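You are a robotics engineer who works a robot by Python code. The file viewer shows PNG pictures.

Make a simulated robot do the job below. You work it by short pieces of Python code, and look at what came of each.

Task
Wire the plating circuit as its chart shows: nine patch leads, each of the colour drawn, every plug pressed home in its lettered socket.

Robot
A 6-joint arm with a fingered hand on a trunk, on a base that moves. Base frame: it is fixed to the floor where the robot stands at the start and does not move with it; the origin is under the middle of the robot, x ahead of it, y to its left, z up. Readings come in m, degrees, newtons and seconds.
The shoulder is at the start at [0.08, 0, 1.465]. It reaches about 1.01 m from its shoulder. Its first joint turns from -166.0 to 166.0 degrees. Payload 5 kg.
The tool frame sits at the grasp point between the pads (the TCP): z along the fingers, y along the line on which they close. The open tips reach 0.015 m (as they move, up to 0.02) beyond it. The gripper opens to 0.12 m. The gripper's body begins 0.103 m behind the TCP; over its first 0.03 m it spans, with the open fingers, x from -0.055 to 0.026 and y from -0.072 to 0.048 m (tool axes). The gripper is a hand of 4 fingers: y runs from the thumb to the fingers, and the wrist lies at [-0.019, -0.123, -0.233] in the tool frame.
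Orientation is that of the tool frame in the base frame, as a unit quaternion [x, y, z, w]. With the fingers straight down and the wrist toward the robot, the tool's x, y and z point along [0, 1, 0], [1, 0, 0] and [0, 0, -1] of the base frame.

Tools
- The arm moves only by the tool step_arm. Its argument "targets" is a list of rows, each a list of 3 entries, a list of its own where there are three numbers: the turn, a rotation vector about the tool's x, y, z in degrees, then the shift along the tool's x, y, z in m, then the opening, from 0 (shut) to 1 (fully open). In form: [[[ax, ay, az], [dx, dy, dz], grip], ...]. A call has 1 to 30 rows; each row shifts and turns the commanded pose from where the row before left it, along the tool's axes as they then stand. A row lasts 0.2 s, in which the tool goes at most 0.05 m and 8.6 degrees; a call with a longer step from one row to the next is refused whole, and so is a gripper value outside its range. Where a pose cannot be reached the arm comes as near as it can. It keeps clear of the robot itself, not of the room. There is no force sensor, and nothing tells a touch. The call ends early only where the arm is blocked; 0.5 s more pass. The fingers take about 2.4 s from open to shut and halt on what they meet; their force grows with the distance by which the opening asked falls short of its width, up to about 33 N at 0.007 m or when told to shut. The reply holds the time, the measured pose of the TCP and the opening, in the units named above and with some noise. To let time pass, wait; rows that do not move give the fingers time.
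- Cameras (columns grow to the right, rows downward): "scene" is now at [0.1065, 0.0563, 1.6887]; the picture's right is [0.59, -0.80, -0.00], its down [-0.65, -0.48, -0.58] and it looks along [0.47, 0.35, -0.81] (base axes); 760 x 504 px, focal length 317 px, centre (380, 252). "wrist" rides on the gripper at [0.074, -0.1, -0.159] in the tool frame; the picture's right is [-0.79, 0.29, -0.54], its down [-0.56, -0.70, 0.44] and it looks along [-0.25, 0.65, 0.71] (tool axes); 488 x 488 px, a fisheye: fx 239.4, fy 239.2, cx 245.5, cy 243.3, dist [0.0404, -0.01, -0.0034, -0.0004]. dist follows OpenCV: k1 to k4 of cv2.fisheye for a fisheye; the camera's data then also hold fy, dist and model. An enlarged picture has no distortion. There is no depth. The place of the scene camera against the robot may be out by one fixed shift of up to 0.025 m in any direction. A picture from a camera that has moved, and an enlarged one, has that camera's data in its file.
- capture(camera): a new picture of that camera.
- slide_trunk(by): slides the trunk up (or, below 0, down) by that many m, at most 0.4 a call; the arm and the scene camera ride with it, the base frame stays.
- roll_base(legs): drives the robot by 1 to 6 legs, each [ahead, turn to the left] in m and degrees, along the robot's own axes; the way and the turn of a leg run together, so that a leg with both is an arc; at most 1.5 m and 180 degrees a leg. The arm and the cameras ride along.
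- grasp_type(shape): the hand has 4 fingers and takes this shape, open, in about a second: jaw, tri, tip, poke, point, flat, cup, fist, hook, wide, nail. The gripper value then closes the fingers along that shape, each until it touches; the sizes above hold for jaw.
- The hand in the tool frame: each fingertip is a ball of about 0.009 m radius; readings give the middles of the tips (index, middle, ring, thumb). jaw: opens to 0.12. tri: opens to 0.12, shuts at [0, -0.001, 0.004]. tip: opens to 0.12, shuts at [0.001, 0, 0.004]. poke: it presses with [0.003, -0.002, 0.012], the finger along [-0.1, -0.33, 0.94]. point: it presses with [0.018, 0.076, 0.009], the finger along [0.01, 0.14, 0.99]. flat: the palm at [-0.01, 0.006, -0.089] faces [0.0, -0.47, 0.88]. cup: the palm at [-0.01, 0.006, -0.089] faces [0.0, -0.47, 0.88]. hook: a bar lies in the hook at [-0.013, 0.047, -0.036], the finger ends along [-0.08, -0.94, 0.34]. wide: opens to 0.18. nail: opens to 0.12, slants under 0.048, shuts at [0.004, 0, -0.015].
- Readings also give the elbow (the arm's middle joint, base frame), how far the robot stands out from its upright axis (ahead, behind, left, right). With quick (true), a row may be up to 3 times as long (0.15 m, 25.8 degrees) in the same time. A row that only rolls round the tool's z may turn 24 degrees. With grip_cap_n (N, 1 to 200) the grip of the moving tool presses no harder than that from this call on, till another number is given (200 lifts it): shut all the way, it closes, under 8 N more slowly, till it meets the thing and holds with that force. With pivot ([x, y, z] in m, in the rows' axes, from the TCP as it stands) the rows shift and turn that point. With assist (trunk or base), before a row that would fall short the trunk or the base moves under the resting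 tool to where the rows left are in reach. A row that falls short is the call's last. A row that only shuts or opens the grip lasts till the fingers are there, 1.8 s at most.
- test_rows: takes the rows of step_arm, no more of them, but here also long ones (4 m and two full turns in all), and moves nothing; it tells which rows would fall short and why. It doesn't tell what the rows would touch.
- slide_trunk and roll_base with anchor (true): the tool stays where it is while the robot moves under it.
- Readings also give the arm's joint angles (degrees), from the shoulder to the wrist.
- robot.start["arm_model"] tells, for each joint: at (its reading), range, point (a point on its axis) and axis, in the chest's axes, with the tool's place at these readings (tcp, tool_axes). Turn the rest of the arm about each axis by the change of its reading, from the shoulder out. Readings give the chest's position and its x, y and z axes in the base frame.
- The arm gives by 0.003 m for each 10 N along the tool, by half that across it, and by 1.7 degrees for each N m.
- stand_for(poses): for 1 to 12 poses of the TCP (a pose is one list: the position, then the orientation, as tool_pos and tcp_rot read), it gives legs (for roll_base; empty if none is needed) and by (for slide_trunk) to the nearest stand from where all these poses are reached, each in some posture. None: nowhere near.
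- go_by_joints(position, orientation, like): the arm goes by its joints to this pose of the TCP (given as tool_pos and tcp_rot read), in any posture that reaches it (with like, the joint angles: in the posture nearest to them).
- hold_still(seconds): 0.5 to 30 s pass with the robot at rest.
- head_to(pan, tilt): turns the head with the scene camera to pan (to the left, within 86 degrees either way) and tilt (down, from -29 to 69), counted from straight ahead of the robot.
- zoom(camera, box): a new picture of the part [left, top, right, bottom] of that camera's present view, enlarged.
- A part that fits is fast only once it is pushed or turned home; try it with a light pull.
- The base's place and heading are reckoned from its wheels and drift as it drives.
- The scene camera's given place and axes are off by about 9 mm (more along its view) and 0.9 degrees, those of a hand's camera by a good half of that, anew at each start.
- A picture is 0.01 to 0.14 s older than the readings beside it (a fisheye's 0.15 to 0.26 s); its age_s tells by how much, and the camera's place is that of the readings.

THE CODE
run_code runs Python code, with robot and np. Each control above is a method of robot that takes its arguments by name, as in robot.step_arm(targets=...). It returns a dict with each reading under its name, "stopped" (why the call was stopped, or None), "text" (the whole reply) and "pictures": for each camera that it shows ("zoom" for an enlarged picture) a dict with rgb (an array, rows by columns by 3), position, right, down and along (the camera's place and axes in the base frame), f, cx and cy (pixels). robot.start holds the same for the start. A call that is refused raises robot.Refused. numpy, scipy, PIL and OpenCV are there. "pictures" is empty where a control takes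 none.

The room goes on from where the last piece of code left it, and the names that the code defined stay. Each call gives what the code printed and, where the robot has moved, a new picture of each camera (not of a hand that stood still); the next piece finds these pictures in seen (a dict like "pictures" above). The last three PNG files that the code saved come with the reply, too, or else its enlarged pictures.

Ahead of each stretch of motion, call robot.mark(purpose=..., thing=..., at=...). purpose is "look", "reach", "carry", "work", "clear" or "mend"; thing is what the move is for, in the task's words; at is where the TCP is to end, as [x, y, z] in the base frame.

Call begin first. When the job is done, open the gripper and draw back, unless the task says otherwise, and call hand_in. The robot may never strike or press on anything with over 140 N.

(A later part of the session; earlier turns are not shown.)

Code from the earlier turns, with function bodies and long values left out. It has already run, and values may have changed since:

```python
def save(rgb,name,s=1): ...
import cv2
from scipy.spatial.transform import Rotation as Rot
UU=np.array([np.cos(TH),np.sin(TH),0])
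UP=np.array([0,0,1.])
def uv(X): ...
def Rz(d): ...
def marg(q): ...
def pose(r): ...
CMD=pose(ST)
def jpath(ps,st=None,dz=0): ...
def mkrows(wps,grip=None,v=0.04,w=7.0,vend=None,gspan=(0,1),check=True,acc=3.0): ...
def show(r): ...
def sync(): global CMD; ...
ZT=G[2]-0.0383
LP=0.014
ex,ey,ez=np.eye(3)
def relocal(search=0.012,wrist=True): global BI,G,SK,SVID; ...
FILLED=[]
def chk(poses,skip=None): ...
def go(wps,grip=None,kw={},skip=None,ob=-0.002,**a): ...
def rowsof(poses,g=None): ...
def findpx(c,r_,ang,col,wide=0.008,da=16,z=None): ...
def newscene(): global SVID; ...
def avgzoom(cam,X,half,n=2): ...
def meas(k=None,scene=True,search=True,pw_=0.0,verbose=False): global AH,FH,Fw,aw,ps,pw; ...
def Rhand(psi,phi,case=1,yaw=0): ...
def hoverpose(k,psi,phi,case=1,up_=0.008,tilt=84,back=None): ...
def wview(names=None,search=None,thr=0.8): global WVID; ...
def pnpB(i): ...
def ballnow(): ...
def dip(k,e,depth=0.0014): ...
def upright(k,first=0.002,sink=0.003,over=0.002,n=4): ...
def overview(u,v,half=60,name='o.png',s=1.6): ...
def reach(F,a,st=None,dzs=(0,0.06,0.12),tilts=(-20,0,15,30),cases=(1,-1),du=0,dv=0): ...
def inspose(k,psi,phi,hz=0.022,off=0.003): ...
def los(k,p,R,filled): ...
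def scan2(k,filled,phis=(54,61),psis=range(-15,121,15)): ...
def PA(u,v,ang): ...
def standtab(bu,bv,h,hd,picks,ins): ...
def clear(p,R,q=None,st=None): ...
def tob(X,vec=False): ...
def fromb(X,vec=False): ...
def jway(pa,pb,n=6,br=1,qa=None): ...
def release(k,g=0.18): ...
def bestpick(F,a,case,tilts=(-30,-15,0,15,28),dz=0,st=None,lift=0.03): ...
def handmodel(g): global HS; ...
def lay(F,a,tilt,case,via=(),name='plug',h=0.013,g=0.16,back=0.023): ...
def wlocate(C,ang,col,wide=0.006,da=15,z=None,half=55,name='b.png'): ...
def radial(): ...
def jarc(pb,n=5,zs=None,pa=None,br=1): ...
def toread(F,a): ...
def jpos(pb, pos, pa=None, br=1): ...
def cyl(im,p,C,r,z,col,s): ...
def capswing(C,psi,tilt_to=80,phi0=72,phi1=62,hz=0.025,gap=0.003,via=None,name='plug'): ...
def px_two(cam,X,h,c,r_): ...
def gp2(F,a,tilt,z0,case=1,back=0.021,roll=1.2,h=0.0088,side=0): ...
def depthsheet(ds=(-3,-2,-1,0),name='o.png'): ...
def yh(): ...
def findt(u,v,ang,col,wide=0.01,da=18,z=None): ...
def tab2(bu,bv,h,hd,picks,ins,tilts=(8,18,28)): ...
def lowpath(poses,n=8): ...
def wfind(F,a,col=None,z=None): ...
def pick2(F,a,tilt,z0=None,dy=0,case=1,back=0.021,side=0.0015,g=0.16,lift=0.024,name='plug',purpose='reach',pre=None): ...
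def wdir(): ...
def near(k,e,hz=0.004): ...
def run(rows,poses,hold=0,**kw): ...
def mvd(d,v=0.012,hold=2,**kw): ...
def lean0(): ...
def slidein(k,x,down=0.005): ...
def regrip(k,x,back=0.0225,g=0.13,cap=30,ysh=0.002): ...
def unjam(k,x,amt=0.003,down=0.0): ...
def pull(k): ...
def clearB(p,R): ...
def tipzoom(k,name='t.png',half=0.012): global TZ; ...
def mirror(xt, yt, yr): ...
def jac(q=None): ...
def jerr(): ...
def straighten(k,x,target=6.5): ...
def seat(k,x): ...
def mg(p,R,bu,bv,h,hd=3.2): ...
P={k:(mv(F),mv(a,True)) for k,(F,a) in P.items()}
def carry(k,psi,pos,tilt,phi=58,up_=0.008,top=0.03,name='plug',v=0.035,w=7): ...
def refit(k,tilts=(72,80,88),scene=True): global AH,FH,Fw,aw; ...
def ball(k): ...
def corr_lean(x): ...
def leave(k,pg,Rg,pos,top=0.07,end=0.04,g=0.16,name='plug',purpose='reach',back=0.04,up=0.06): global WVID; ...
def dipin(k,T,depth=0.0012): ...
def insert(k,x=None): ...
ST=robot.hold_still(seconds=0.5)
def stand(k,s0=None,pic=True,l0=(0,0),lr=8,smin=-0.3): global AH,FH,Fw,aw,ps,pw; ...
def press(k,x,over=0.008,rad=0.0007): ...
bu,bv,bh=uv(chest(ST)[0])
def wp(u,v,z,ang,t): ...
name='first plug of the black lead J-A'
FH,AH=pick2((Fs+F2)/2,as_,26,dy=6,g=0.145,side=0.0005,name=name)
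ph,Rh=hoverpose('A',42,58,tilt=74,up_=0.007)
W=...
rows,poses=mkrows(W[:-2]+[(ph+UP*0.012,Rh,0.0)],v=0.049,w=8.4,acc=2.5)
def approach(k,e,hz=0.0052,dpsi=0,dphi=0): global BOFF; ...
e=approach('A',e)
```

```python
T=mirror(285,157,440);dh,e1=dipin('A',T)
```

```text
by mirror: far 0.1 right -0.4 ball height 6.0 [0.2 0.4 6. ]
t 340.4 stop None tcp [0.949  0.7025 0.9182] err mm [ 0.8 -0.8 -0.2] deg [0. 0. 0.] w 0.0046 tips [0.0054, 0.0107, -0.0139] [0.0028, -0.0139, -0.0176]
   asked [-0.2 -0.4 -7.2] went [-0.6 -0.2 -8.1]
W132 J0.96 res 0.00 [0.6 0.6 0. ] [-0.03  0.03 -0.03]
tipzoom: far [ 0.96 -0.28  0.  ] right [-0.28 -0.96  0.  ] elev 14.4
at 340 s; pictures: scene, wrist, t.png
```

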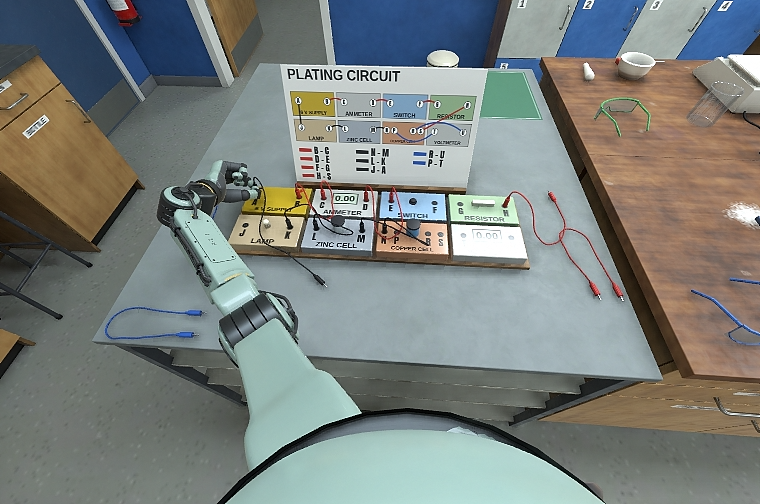

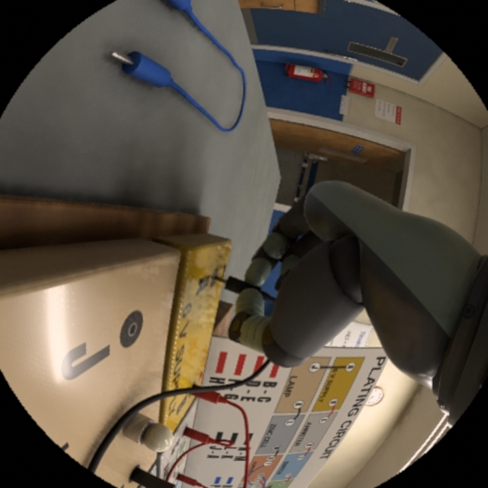

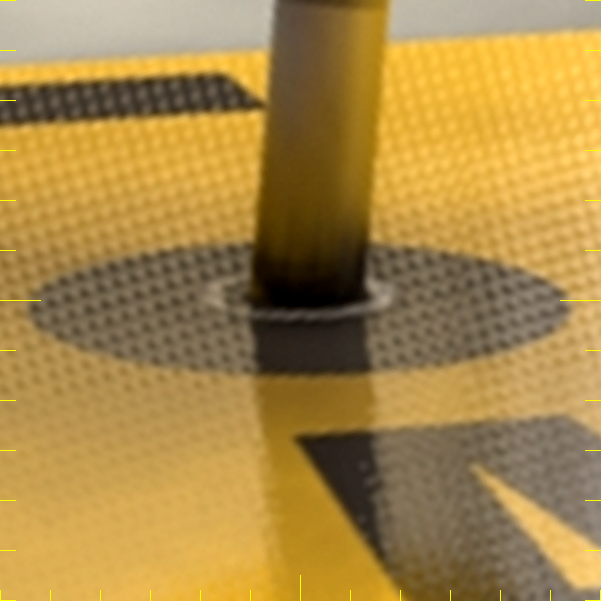

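```python
x=insert('A')
```

```text
W133 J0.96 res 0.00 [0.6 0.6 0. ] [-0.03  0.03 -0.03]
in hand F [21.3 -2.4 -1.2] tilt 64.7 yaw 1.2 tip [33.9 -2.1  4.8] grip back 21.7 off [-2.5 -1.3  5.3]
pin showing 11.1 mm, top leans fwd 3.4 left -5.9 deg [-0.  -0.1] score 57.9
shift [-2.   3.6  0. ] down 5.4
nearest obstacle lamp 56
t 341.7 stop None tcp [0.9461 0.708  0.9156] err mm [-0.2  1.   2.3] deg [ 0.07 -0.04  0.13] w 0.0041 tips [0.005, 0.0098, -0.0138] [0.0028, -0.0139, -0.0176]
W134 J0.97 res 0.00 [0.5 0.  0.2] [ 0.    0.03 -0.01]
in hand F [18.8 -3.4  1.3] tilt 56.5 yaw -2.5 tip [30.5 -4.1  9. ] grip back 21.9 off [-3.3 -0.4  4.9]
pin showing 9.3 mm, top leans fwd 0.5 left 2.6 deg [ 0.5 -0. ] score 57.3
t 342.6 stop None tcp [0.9448 0.7079 0.9131] err mm [-0.6  2.4  3.8] deg [-0.06 -0.1   0.2 ] w 0.0041 tips [0.0061, 0.0099, -0.0146] [0.0037, -0.0148, -0.0165]
W135 J0.93 res 0.00 [-0.3 -0.1 -0.1] [ 0.01 -0.02  0.01]
in hand F [19.1 -2.3  1.6] tilt 57.6 yaw -0.2 tip [30.9 -2.4  9.1] grip back 21.2 off [-3.7  0.2  5.8]
pin showing 6.3 mm, top leans fwd -0.5 left 0.2 deg [0.  0.4] score 53.6
t 345.7 stop None tcp [0.9482 0.7016 0.9113] err mm [-0.3  1.8 -1.6] deg [0.05 0.02 0.1 ] w 0.0071 tips [0.0054, 0.011, -0.0164] [0.0034, -0.0124, -0.0173]
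   asked [ 3.  -5.8  3.6] went [ 3.4 -6.3 -1.8]
W136 J0.96 res 0.00 [ 0.7 -1.3  0.8] [0.08 0.06 0.01]
in hand F [21.9 -1.1 -4.2] tilt 57.2 yaw -0.5 tip [33.7 -1.2  3.4] grip back 21.6 off [-0.6 -0.2  1. ]
pin showing 5.9 mm, top leans fwd -0.5 left 0.6 deg [0.3 0.3] score 50.2
t 347.0 stop None tcp [0.9489 0.7011 0.9049] err mm [1.1 2.3 6.8] deg [-0.18  0.04  0.64] w 0.0071 tips [0.0057, 0.0113, -0.0165] [0.0018, -0.0117, -0.0178]
W137 J0.95 res 0.00 [0.1 0.  0. ] [ 0.    0.01 -0.  ]
in hand F [21.2 -1.7 -5.5] tilt 56.3 yaw -0.9 tip [32.8 -1.9  2.2] grip back 21.0 off [ 0.  -1.2 -0. ]
pin showing -0.4 mm, top leans fwd -1.2 left 1.2 deg [ 0.2 -0.5] score 41.3
tipzoom: far [ 0.96 -0.27  0.  ] right [-0.27 -0.96  0.  ] elev 10.3
at 347 s; pictures: scene, wrist, ih.png, t.png
```

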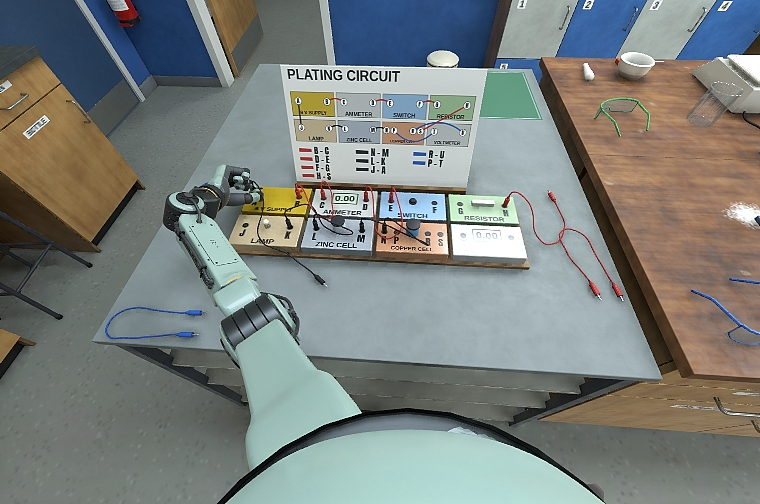

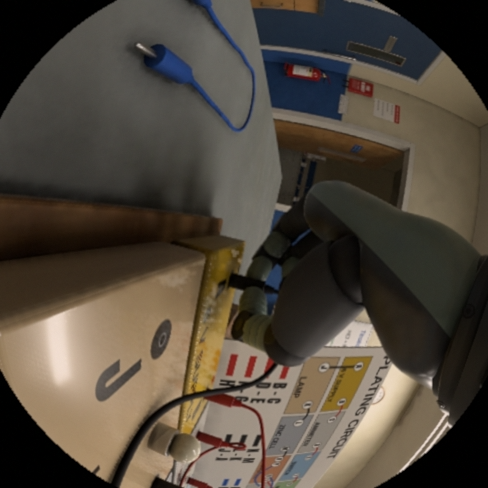

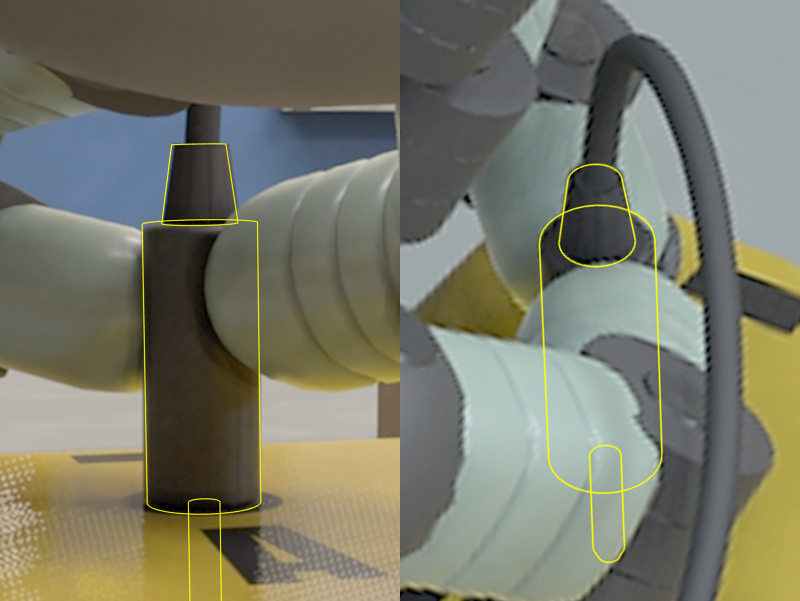

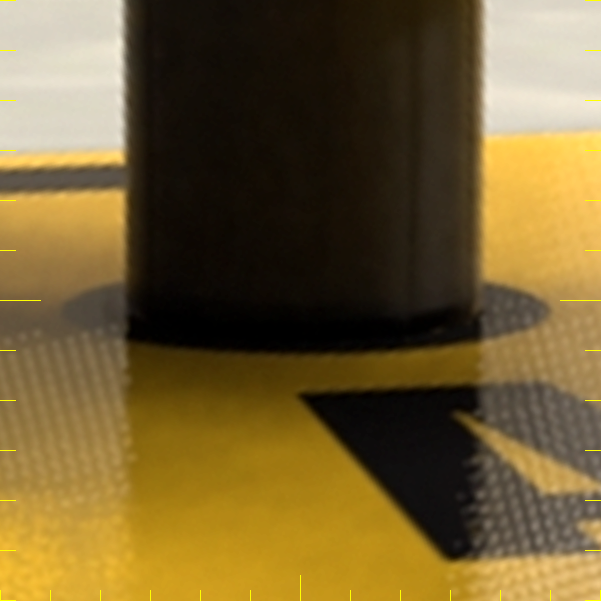

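```python
x=pull('A');newscene()
F2,a2=findpx(319,280,-130,'k',0.010,20);handmodel(0.17)
for h in (1.36,1.40,1.44,1.48):
    print(h,[(dy,t,mg(*gp2(F2-a2*0.021,Rz(dy)@a2,t,ZT,back=0),bu,bv,h)) for dy in (-15,-23) for t in (8,16)],'J',mg(*inspose('J',45,58),bu,bv,h))
for dy in (-15,-23):print(clearB(*gp2(F2-a2*0.021,Rz(dy)@a2,14,ZT,back=0,side=0.0015)))
```

```text
t 348.8 stop None tcp [0.9475 0.7016 0.9082] err mm [-1.   1.4 -1.7] deg [ 0.11 -0.08 -0.02] w 0.008 tips [0.0044, 0.0134, -0.0138] [0.0041, -0.0145, -0.0155]
hand rose 3.3
W138 J0.95 res 0.00 [ 0.  -0.6  0.2] [0.03 0.01 0.01]
in hand F [24.2 -1.1 -2.7] tilt 58.6 yaw 1.0 tip [36.1 -0.9  4.6] grip back 23.2 off [ 0.1 -1.  -0.1]
pin showing -0.0 mm, top leans fwd -0.6 left -1.1 deg [ 0.1 -0.1] score 46.3
A holds
S139 7 [0.1 0.7 0.1] [ 0.04 -0.01  0.  ]
plug [0.6826 0.4858 0.8568] ang -130.3 score 30.3 shift [ 0.1 -2.6  0. ]
1.36 [(-15, 8, '-6[J2 29 J4 76]'), (-15, 16, '-8[J2 33 J4 67]'), (-23, 8, '-3[J2 26 J4 79]'), (-23, 16, '-6[J2 31 J4 71]')] J 45[J2 29 J4 70]
1.4 [(-15, 8, '-1[J2 28 J4 70]'), (-15, 16, '-3[J2 33 J4 60]'), (-23, 8, '1[J2 26 J4 74]'), (-23, 16, '-1[J2 30 J4 65]')] J 45[J2 29 J4 63]
1.44 [(-15, 8, '4[J2 28 J4 63]'), (-15, 16, '3[J2 34 J4 52]'), (-23, 8, '7[J2 26 J4 67]'), (-23, 16, '5[J2 31 J4 57]')] J 47[J2 30 J4 55]
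1.48 [(-15, 8, '11[J2 30 J4 54]'), (-15, 16, '11[J2 36 J4 40]'), (-23, 8, '13[J2 27 J4 59]'), (-23, 16, '12[J2 33 J4 46]')] J 41[J2 33 J4 43]
module 21.6(13) plate 16.6(10)
module 21.6(21) plate 17.4(22)
at 349 s; pictures: scene, wrist, ih.png, a.png
```

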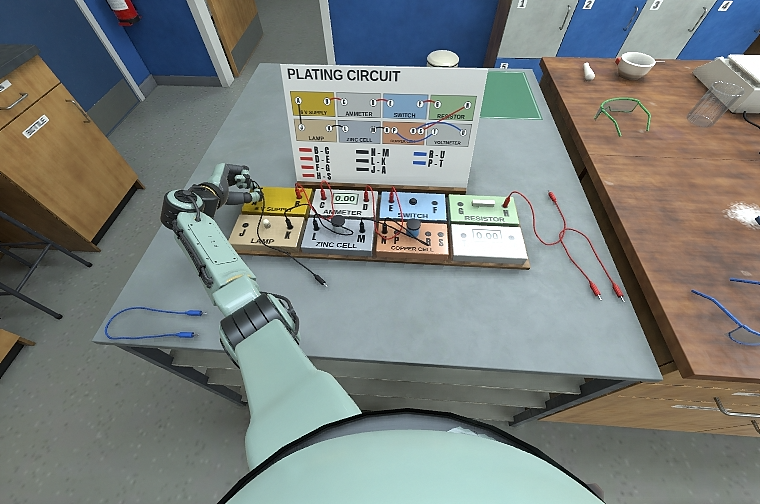

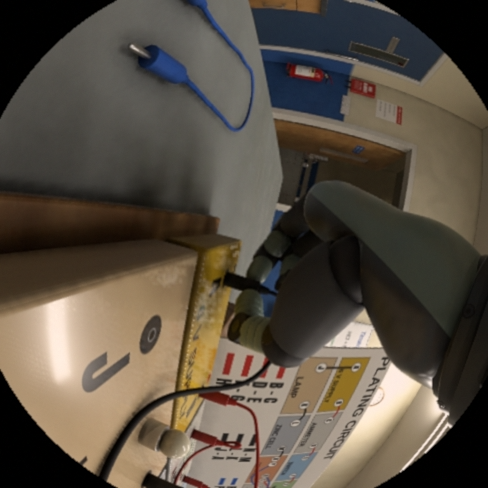

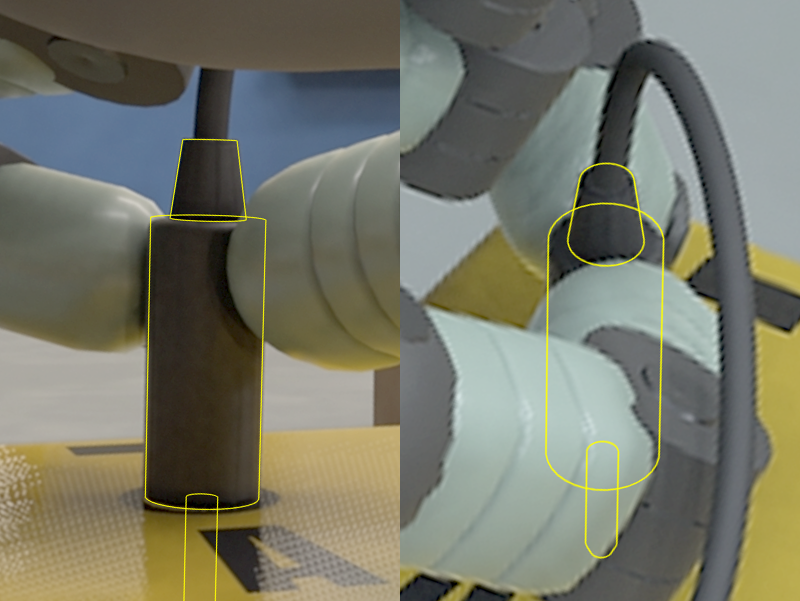

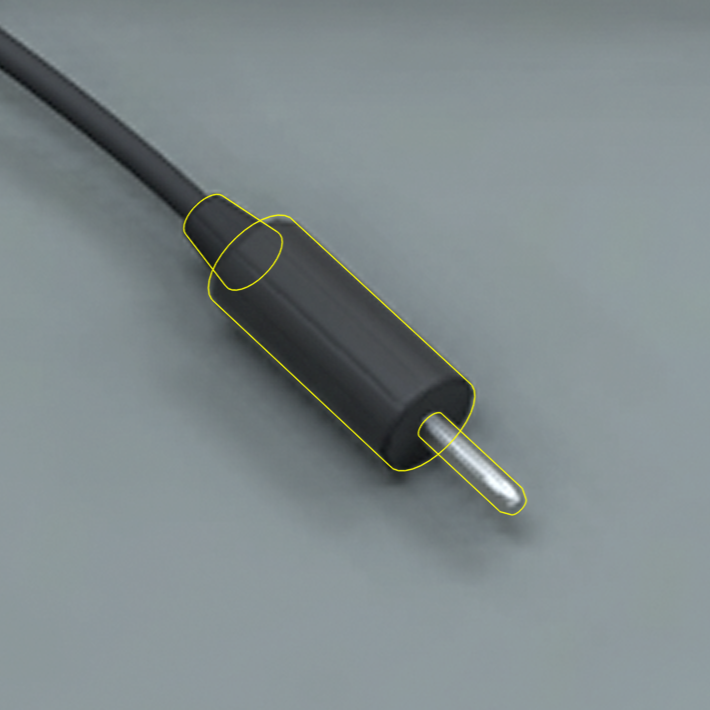

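```python
name='second plug of the black lead J-A'
pg,Rg=gp2(F2-a2*0.021,Rz(-16)@a2,17,ZT,back=0,side=0.001)
p,R,h=release('A');handmodel(0.18)
go([(p+h*0.012+UP*0.014,R),(p+h*0.04+UP*0.022,R)],0.17,skip='A',v=0.03)
robot.mark(purpose='reach',thing=name,at=pg.tolist())
ST=robot.slide_trunk(by=0.165);show(ST);sync();handmodel(0.17)
W=jpos((pg+UP*0.06,Rg),[(0.85,0.67,1.045),(0.77,0.585,0.98)])+[(pg+UP*0.032,Rg)]
rows,poses=mkrows(W,0.17,w=8,v=0.048);lowpath(poses)
if chk(poses)>0:
    run(rows,poses,hold=2);sync();newscene();wview();Fs,as_=F2,a2;F2,a2=wfind(Fs,as_);Fr,ar=toread(F2,a2)
```

```text
t 350.0 stop None tcp [0.948  0.7003 0.9103] err mm [-0.5  0.1  0.4] deg [0. 0. 0.] w 0.0217 tips [0.0037, 0.0218, -0.0134] [0.0036, -0.0209, -0.0171]
plan: rows 5 margin 51 jump 0 min|j6| 58 clear [0.016 0.085 0.016] qend [-44.  44.   0.  55. -55. -62.  -6.]
nearest obstacle lamp 46
t 351.3 stop None tcp [0.9207 0.7323 0.933 ] err mm [-0.4  2.4  0.7] deg [0. 0. 0.] w 0.022 tips [0.004, 0.0196, -0.0142] [0.0036, -0.0209, -0.0171]
t 353.8 stop None tcp [0.9201 0.7316 1.0956] err mm [ -0.9   1.7 163.3] deg [ 0.1  -0.03 -0.05] w 0.022 tips [0.004, 0.0196, -0.0142] [0.0036, -0.0209, -0.0171]
plan: rows 19 margin 0 jump 1 min|j6| 62 clear [0.032 0.107 0.031] qend [ -10.   34.    0.   50.   32. -110. -100.]
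Traceback (most recent call last):
  File "code187", line 9, in <module>
    rows,poses=mkrows(W,0.17,w=8,v=0.048);lowpath(poses)
               ~~~~~~^^^^^^^^^^^^^^^^^^^^
  File "code16", line 58, in mkrows
    if check and (min(mg)<1 or jump>25 or cl[0]<0.0 or cl[1]<0.005): raise Exception('bad plan')
                                                                     ^^^^^^^^^^^^^^^^^^^^^^^^^^^
Exception: bad plan
at 354 s; pictures: scene, wrist
```

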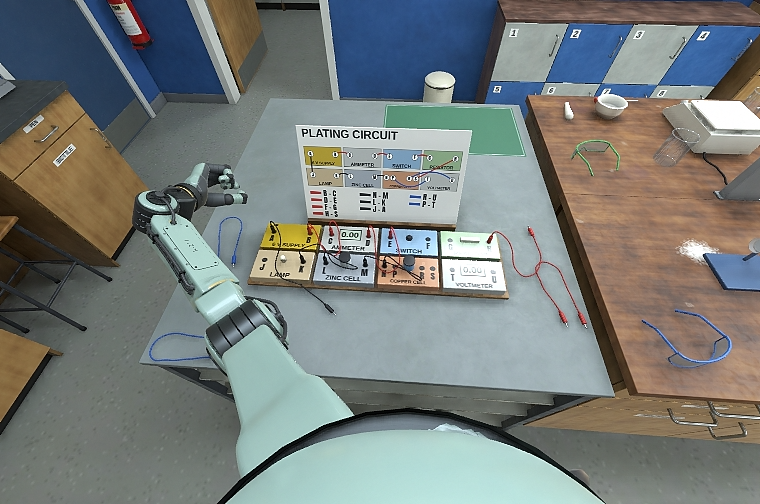

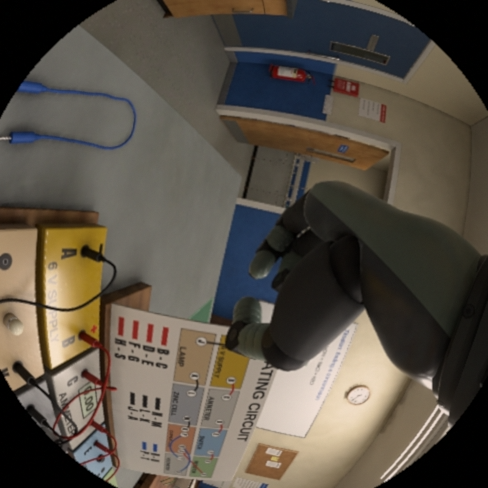

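```python
p3,R3=gp2(F2-a2*0.021,Rz(-30)@a2,6,ZT,back=0)
W=jpos((p3+UP*0.06-UU*0.005,R3),[(0.85,0.67,1.04),(0.765,0.585,0.975)])+[(pg+UP*0.028,Rg)]
rows,poses=mkrows(W,0.17,w=8,v=0.048);lowpath(poses)
if chk(poses)>0:
    run(rows,poses,hold=2);sync();newscene();wview();Fs,as_=F2,a2;F2,a2=wfind(Fs,as_);Fr,ar=toread(F2,a2)
```

```text
plan: rows 19 margin 5 jump 1 min|j6| 62 clear [0.029 0.107 0.027] qend [ -10.   34.    0.   49.   32. -110. -101.]
(0.92 0.73 0.199) (0.90 0.71 0.178) (0.86 0.68 0.146) (0.83 0.65 0.115) (0.79 0.61 0.087) (0.75 0.57 0.063) (0.72 0.54 0.042) (0.70 0.51 0.018) (0.69 0.50 -0.005) (0.69 0.50 -0.011)
nearest obstacle zinc 48
t 358.1 stop None tcp [0.6954 0.5028 0.8735] err mm [1.4 0.2 2.2] deg [ 0.08 -0.13 -0.09] w 0.0219 tips [0.004, 0.0196, -0.0142] [0.0036, -0.0209, -0.0171]
S140 7 [ 0.  -1.1  0.1] [-0.06 -0.   -0.  ]
no sockets
wrist fit shift [ 2.1 -0.3  0. ] dang 1.6 score 21.5
reading frame shift [ 1.7 -0.7  1.8]
at 358 s; pictures: scene, wrist, b.png
```

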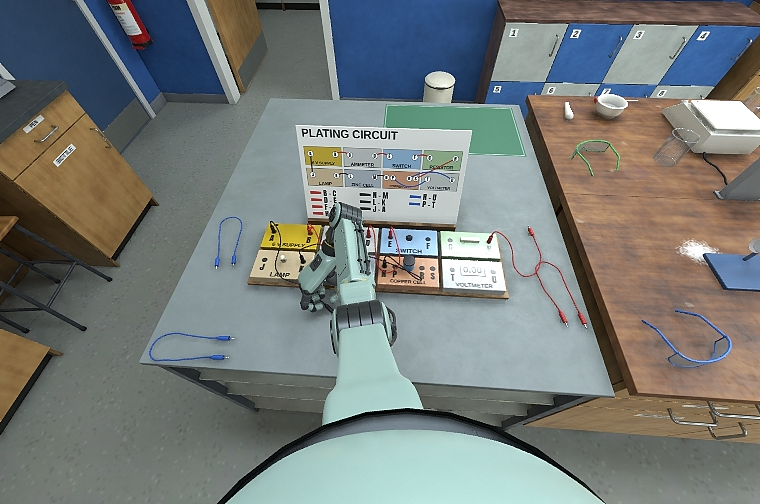

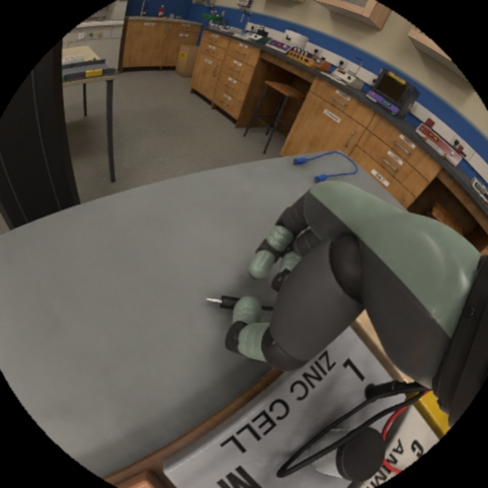

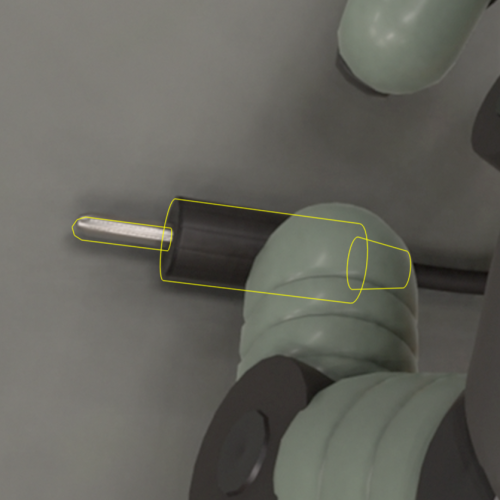

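```python
FH,AH=pick2((Fs+Fr)/2,as_,17,dy=-16,g=0.17,side=0.001,name=name,lift=0.024)
carry('J',42,[(0.70,0.525,0.905),(0.715,0.58,0.935),(0.765,0.66,0.95)],76,phi=60,top=0.02,up_=0.007,name=name,v=0.03);e=meas('J')
```

```text
plan: rows 4 margin 5 jump 0 min|j6| 104 clear [ 0.     0.105 -0.002] qend [ -10.   37.    0.   39.   31. -104. -105.]
nearest obstacle zinc 21
t 359.4 stop None tcp [0.6947 0.5015 0.8436] err mm [-1.3 -0.6  0.8] deg [ 0.08 -0.13 -0.09] w 0.0218 tips [0.0043, 0.02, -0.0147] [0.0036, -0.0209, -0.0171]
tips above surface [8.3 9.6] mid-plug [-2.3  0.   3.2]
t 360.1 stop None tcp [0.6966 0.5    0.8432] err mm [ 0.6 -2.2  0.4] deg [ 0.3  -0.14  0.15] w 0.0118 tips [0.0048, 0.0124, -0.0144] [0.0037, -0.0174, -0.0171]
t 361.2 stop None tcp [0.6961 0.501  0.8639] err mm [ 0.1 -1.1 -2.9] deg [ 0.08 -0.13 -0.09] w 0.0058 tips [0.0054, 0.0107, -0.0145] [0.0032, -0.0154, -0.0173]
tip gap 26.3
plan: rows 23 margin 6 jump 1 min|j6| 57 clear [0.021 0.106 0.02 ] qend [-48.  34.   0.  45. -69. -57.  17.]
(0.70 0.50 -0.018) (0.70 0.51 -0.011) (0.70 0.52 -0.004) (0.70 0.53 0.003) (0.71 0.55 0.010) (0.71 0.57 0.017) (0.73 0.60 0.026) (0.75 0.64 0.034) (0.78 0.66 0.042) (0.81 0.68 0.047) (0.84 0.70 0.049) (0.84 0.70 0.031)
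nearest obstacle lamp 34
t 366.4 stop None tcp [0.8428 0.7033 0.9281] err mm [-0.5  1.1  1.9] deg [ 0.43 -0.07 -0.05] w 0.0025 tips [0.0045, 0.0092, -0.0143] [0.0026, -0.0146, -0.0155]
S142 6 [-0.7 -0.5  0.4] [-0.03  0.05 -0.02]
W143 J0.93 res 0.00 [0.3 0.1 0. ] [-0.01  0.03 -0.01]
in hand F [17.3 -5.  -0.4] tilt 65.0 yaw -3.4 tip [30.  -5.9  5.5] grip back 18.7 off [-3.1 -1.2  6.6]
ball-socket mm [ 5.1 -6.3 10.4] axis [-0.105  0.022 -0.994] lean 6.2
at 366 s; pictures: scene, wrist, ih.png
```

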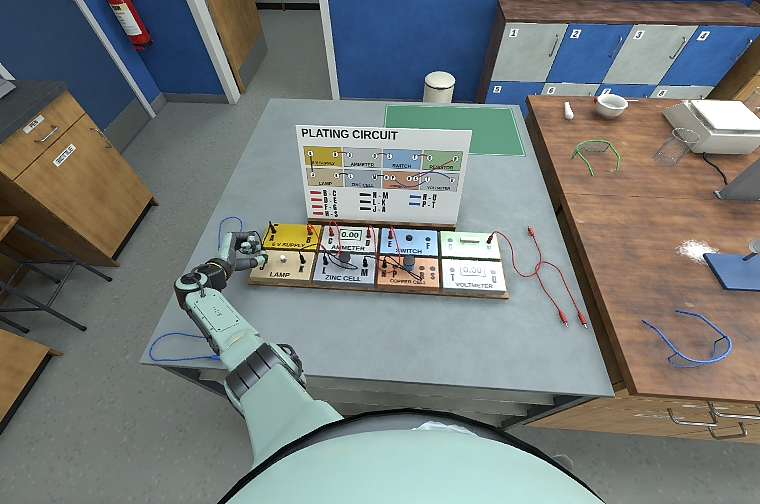

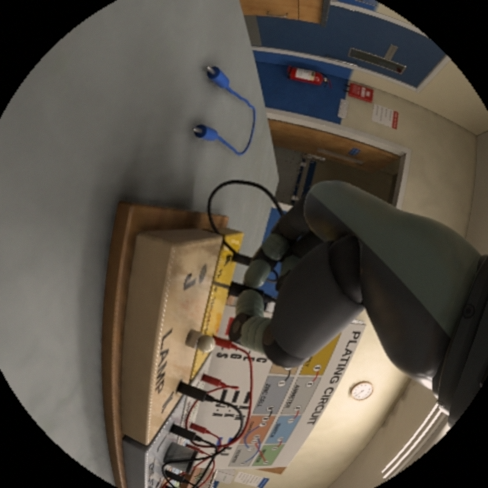

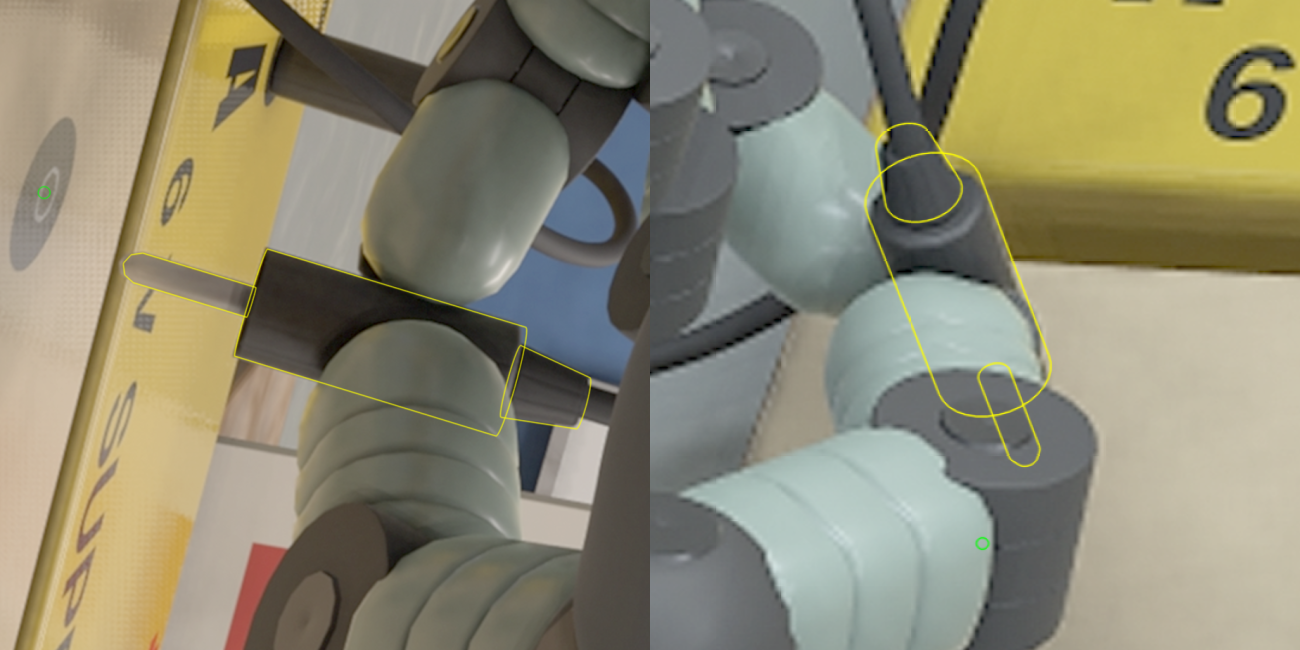

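```python
e=approach('J',e-wdir()*0.0008)
```

```text
nearest obstacle lamp 39
t 367.5 stop None tcp [0.8401 0.709  0.9224] err mm [ 1.6 -0.3 -0.5] deg [0. 0. 0.] w 0.0024 tips [0.0045, 0.0092, -0.0143] [0.0026, -0.0146, -0.0155]
W144 J0.87 res 0.00 [-0.2 -0.1 -0. ] [ 0.01 -0.02  0.01]
tipzoom: far [ 0.95 -0.32  0.  ] right [-0.32 -0.95  0.  ] elev 14.2
by readings: far 1.6 right -0.2 height 4.7
at 367 s; pictures: scene, wrist, t.png
```

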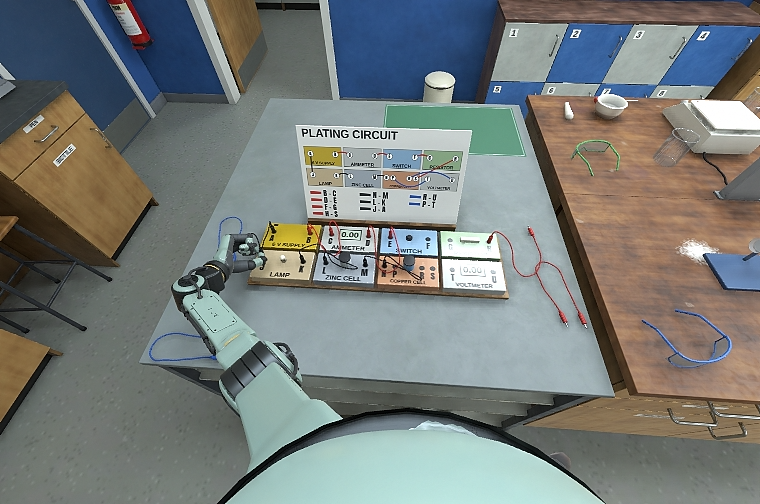

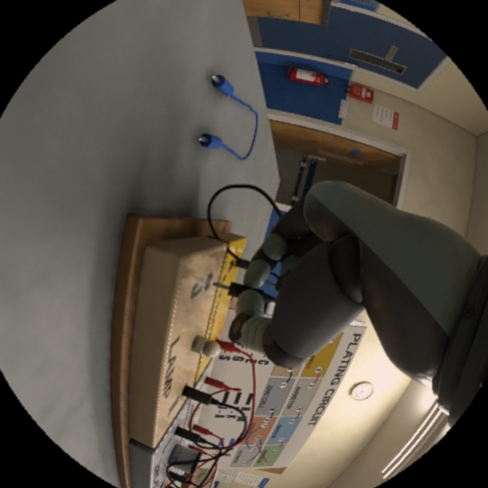

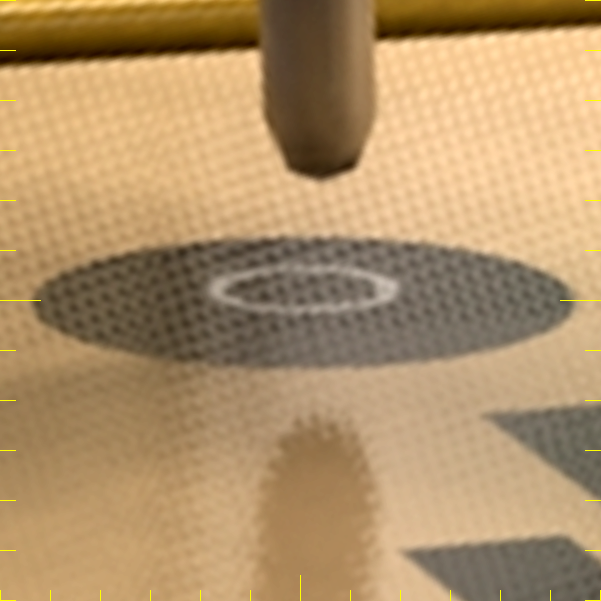

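```python
T=mirror(318,180,418);dh,e1=dipin('J',T)
```

```text
by mirror: far 0.1 right 0.5 ball height 5.3 [-0.1 -0.5  5.3]
t 368.3 stop None tcp [0.8401 0.7105 0.9158] err mm [ 1.5  0.6 -0.6] deg [0. 0. 0.] w 0.0021 tips [0.0045, 0.0092, -0.0143] [0.0022, -0.0155, -0.016]
   asked [ 0.1  0.5 -6.5] went [-0.   1.4 -6.6]
no sockets
tipzoom: far [ 0.95 -0.32  0.  ] right [-0.32 -0.95  0.  ] elev 12.1
at 368 s; pictures: scene, wrist, t.png
```

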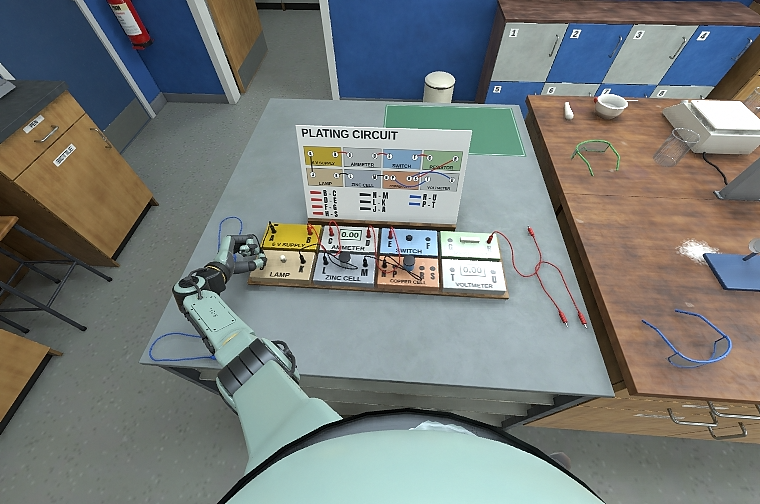

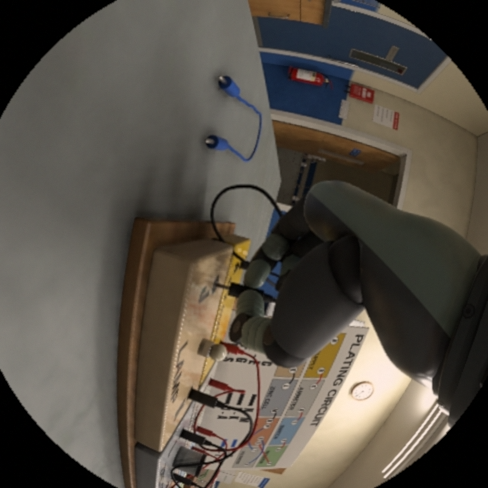

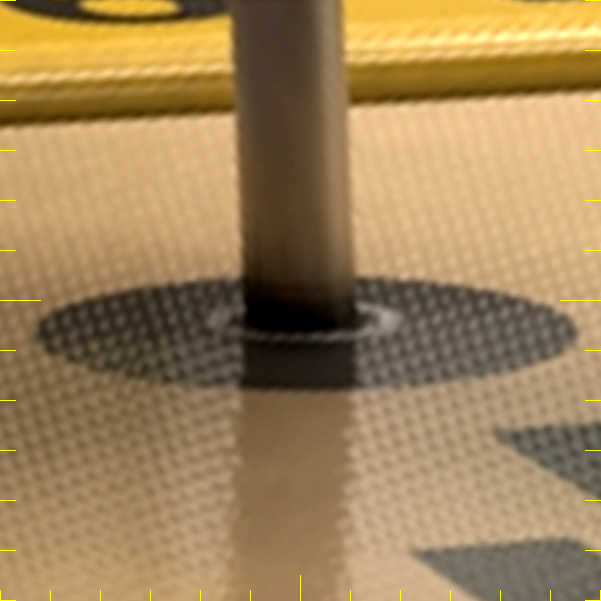

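```python
x=insert('J')
```

```text
no sockets
in hand F [17.  -5.7 -0.4] tilt 65.0 yaw -5.4 tip [29.6 -7.   5.5] grip back 18.7 off [-3.3 -0.8  6.9]
pin showing 10.8 mm, top leans fwd 7.6 left 0.1 deg [ 0.3 -0.3] score 59.7
shift [-4.5  0.2 -0. ] down 5.1
nearest obstacle lamp 40
t 369.8 stop None tcp [0.8351 0.7089 0.9112] err mm [ 1.  -1.3 -0.3] deg [-0.08  0.18  0.01] w 0.0017 tips [0.0055, 0.0093, -0.0131] [0.0024, -0.0128, -0.0167]
no sockets
in hand F [14.7 -4.  -0.1] tilt 57.7 yaw -0.8 tip [26.5 -4.2  7.3] grip back 17.0 off [-3.6 -2.   5.7]
pin showing 8.5 mm, top leans fwd -0.8 left 2.4 deg [0.1 0.1] score 59.4
t 372.7 stop None tcp [0.8382 0.7025 0.9157] err mm [ 0.3  0.6 -1.5] deg [-0.01  0.14  0.13] w 0.0067 tips [0.0063, 0.0117, -0.015] [0.0029, -0.012, -0.0188]
   asked [ 3.8 -8.2  5.7] went [ 3.  -6.4  4.5]
no sockets
in hand F [22.9 -1.  -4.7] tilt 60.5 yaw 0.2 tip [35.1 -0.9  2.2] grip back 22.0 off [-0.8 -0.9  1.4]
pin showing 9.0 mm, top leans fwd 0.4 left -0.4 deg [0.6 0.8] score 51.0
t 374.0 stop None tcp [0.8388 0.7022 0.9053] err mm [2.4 1.3 6. ] deg [-0.28  0.3   0.54] w 0.007 tips [0.0048, 0.0118, -0.0151] [0.0018, -0.012, -0.0178]
no sockets
in hand F [21.6 -1.  -4.9] tilt 59.9 yaw -0.8 tip [33.8 -1.2  2.1] grip back 21.7 off [-0.4 -0.6  0.7]
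pin showing -0.1 mm, top leans fwd 0.4 left 0.2 deg [-0.5 -0.8] score 41.6
tipzoom: far [ 0.96 -0.28  0.  ] right [-0.28 -0.96  0.  ] elev 9.3
at 374 s; pictures: scene, wrist, ih.png, t.png
```

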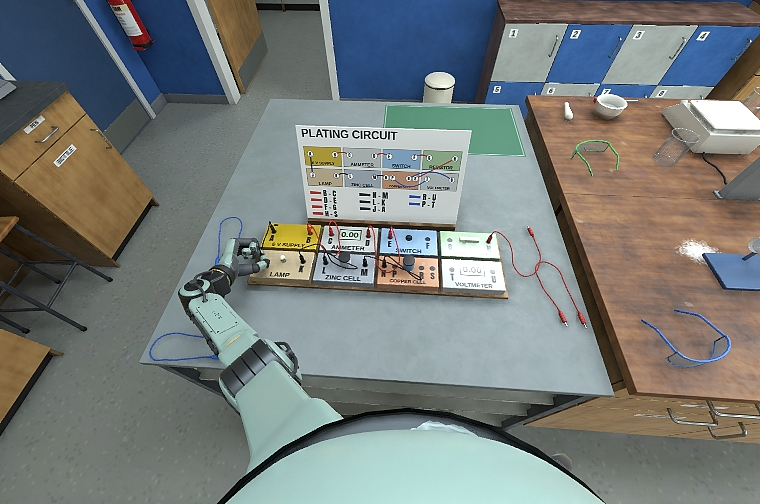

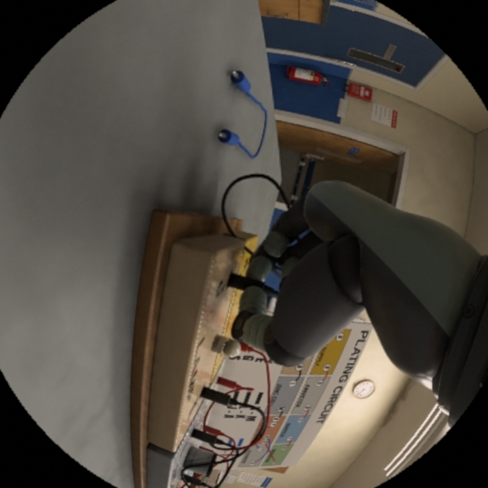

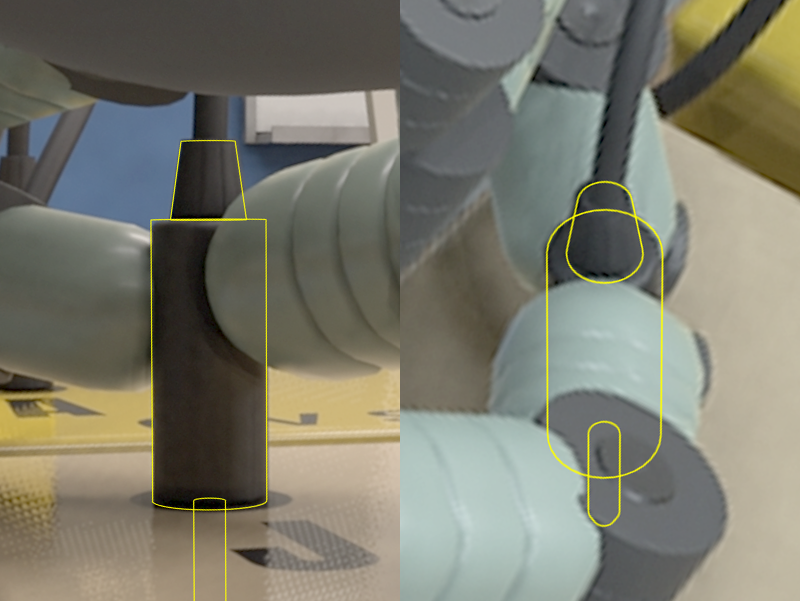

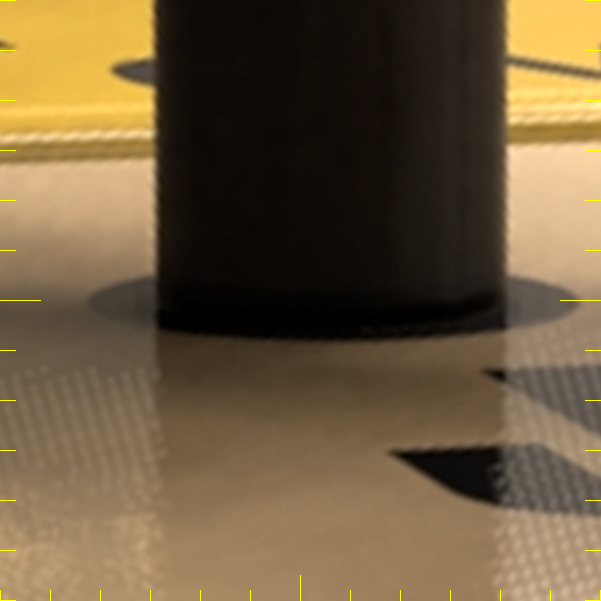

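```python
x=pull('J')
if 'J' not in FILLED:tipzoom('J',half=0.01)
F,a=P['b1b']
for h in (1.15,1.22,1.30):
    print(h,'b1b A',[(dy,t,mg(*gp2(F-a*0.021,Rz(dy)@a,t,ZT,back=0),bu,bv,h)) for dy in (0,-20) for t in (0,12)])
    print(h,'b1b B',[(dy,t,mg(*gp2(F-a*0.021,Rz(dy)@a,t,ZT,case=-1,back=0),bu,bv,h)) for dy in (0,25) for t in (-25,0)])
F,a=P['rNa']
for h in (1.25,1.32,1.40,1.48):
    print(h,'rNa B',[(dy,t,mg(*gp2(F-a*0.021,Rz(dy)@a,t,ZT,case=-1,back=0),bu,bv,h)) for dy in (0,) for t in (-20,0,20)])
newscene();q=overview(0.83,-0.11,55,s=1.2)
```

```text
t 375.7 stop None tcp [0.8393 0.7019 0.9082] err mm [ 1.4  0.2 -2.1] deg [ 0.05  0.1  -0.2 ] w 0.007 tips [0.0045, 0.013, -0.014] [0.0032, -0.0144, -0.0171]
hand rose 2.9
no sockets
in hand F [22.9 -1.1 -4. ] tilt 62.4 yaw 0.7 tip [35.3 -0.9  2.5] grip back 22.3 off [-0.6 -0.7  1.2]
pin showing -0.4 mm, top leans fwd 1.4 left -2.1 deg [-0.1  0. ] score 51.0
J holds
1.15 b1b A [(0, 0, '-'), (0, 12, '-'), (-20, 0, '33[J2 64 J4 44]'), (-20, 12, '-')]
1.15 b1b B [(0, -25, '-'), (0, 0, '-'), (25, -25, '21[J2 58 J4 52]'), (25, 0, '-')]
1.22 b1b A [(0, 0, '-'), (0, 12, '-'), (-20, 0, '35[J2 61 J4 37]'), (-20, 12, '-')]
1.22 b1b B [(0, -25, '-'), (0, 0, '-'), (25, -25, '27[J2 55 J4 45]'), (25, 0, '-')]
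1.3 b1b A [(0, 0, '-'), (0, 12, '-'), (-20, 0, '-'), (-20, 12, '-')]
1.3 b1b B [(0, -25, '-'), (0, 0, '-'), (25, -25, '26[J2 57 J4 28]'), (25, 0, '-')]
1.25 rNa B [(0, -20, '28[J2 24 J4 100]'), (0, 0, '16[J2 33 J4 89]'), (0, 20, '10[J2 42 J4 71]')]
1.32 rNa B [(0, -20, '37[J2 20 J4 94]'), (0, 0, '25[J2 29 J4 82]'), (0, 20, '17[J2 40 J4 63]')]
1.4 rNa B [(0, -20, '34[J2 18 J4 83]'), (0, 0, '35[J2 27 J4 72]'), (0, 20, '27[J2 40 J4 49]')]
1.48 rNa B [(0, -20, '35[J2 18 J4 69]'), (0, 0, '45[J2 29 J4 57]'), (0, 20, '-')]
S151 6 [-0.9 -0.4  0.4] [-0.03  0.05 -0.03]
at 376 s; pictures: scene, wrist, ih.png, o.png
```

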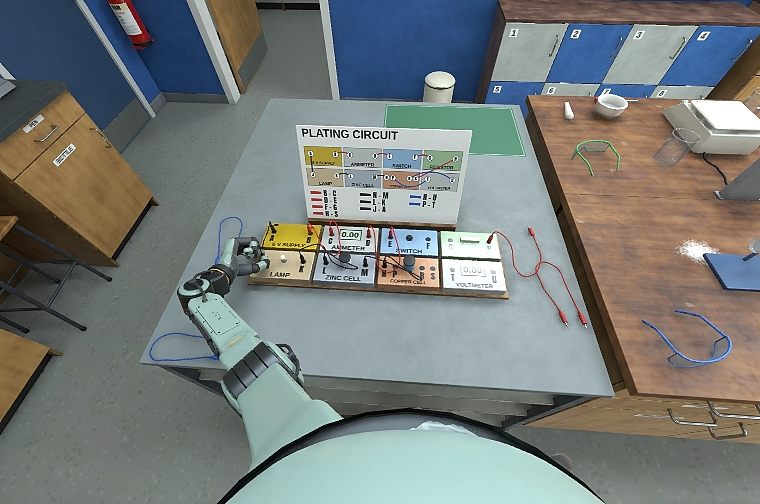

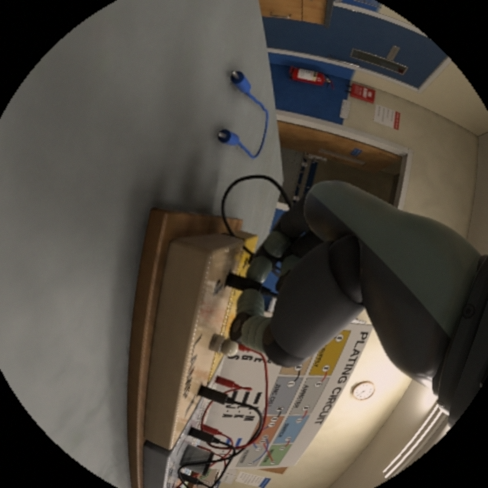

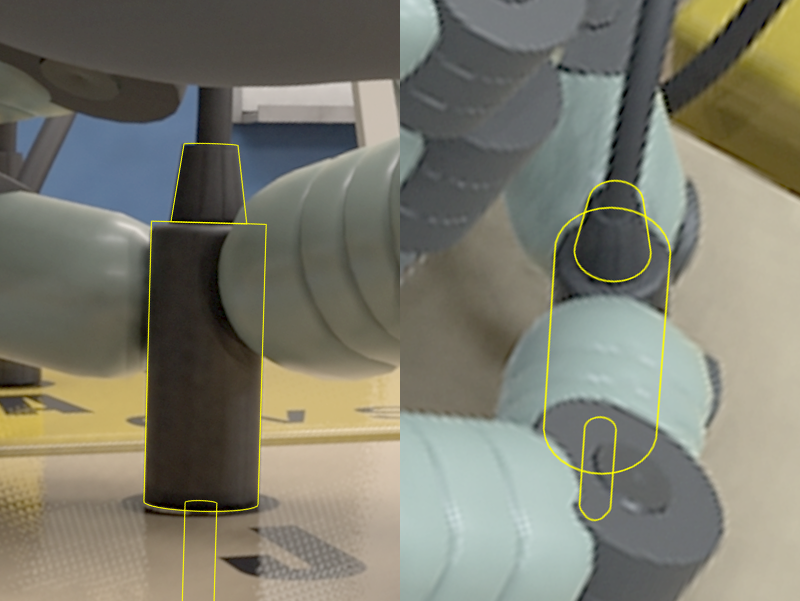

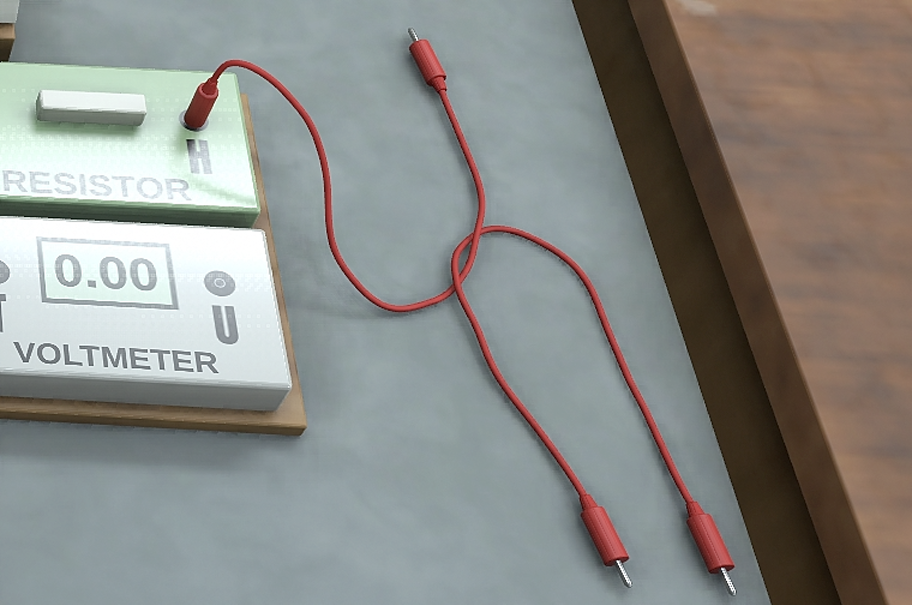

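```python
F2,a2,im=findt(*uv(P['rNa'][0])[:2],172,'r',0.012,12);save(cv2.resize(im,(400,400)),'a.png')
name='last red lead (F-G), to unhook it and turn it round'
pg,Rg=gp2(F2-a2*0.021,a2,-5,ZT,case=-1,back=0,side=0.0003);handmodel(0.14);print(np.round(clear(pg,Rg),3))
leave('J',pg,Rg,[(0.74,0.58,0.99),(0.70,0.32,0.99),(0.70,0.05,0.96)],top=0.06,end=0.03,g=0.14,name=name,back=0.03,up=0.07)
Fs,as_=F2,a2;F2,a2=wfind(Fs,as_)
```

```text
plug [ 0.6887 -0.1643  0.8568] ang 190.8 score 27.5 shift [0.6 3.6 0. ]
[ 0.001  0.264 -0.001]
t 376.8 stop None tcp [0.839  0.7012 0.9081] err mm [ 1.1 -0.5 -2.2] deg [-0.09  0.03  0.05] w 0.0215 tips [0.0039, 0.0198, -0.015] [0.0032, -0.0208, -0.0161]
plan: rows 25 margin 15 jump 1 min|j6| 56 clear [0.013 0.164 0.013] qend [ 45.  21.   0.  74. -21. -62.  43.]
(0.84 0.70 0.018) (0.80 0.69 0.087) (0.75 0.58 0.097) (0.72 0.44 0.100) (0.70 0.30 0.097) (0.70 0.16 0.085) (0.70 0.02 0.064) (0.71 -0.12 0.031) (0.71 -0.16 -0.009)
nearest obstacle lamp 33
t 382.3 stop None tcp [ 0.7066 -0.1615  0.8718] err mm [-0.8  0.4 -1.6] deg [ 0.2  -0.05  0.04] w 0.0163 tips [0.0039, 0.0182, -0.0138] [0.0033, -0.0189, -0.0164]
S152 6 [-0.9 -0.5  0.5] [-0.03  0.05 -0.03]
wrist fit shift [0.2 1.5 0. ] dang -0.4 score 18.1
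at 382 s; pictures: scene, wrist, a.png, b.png
```

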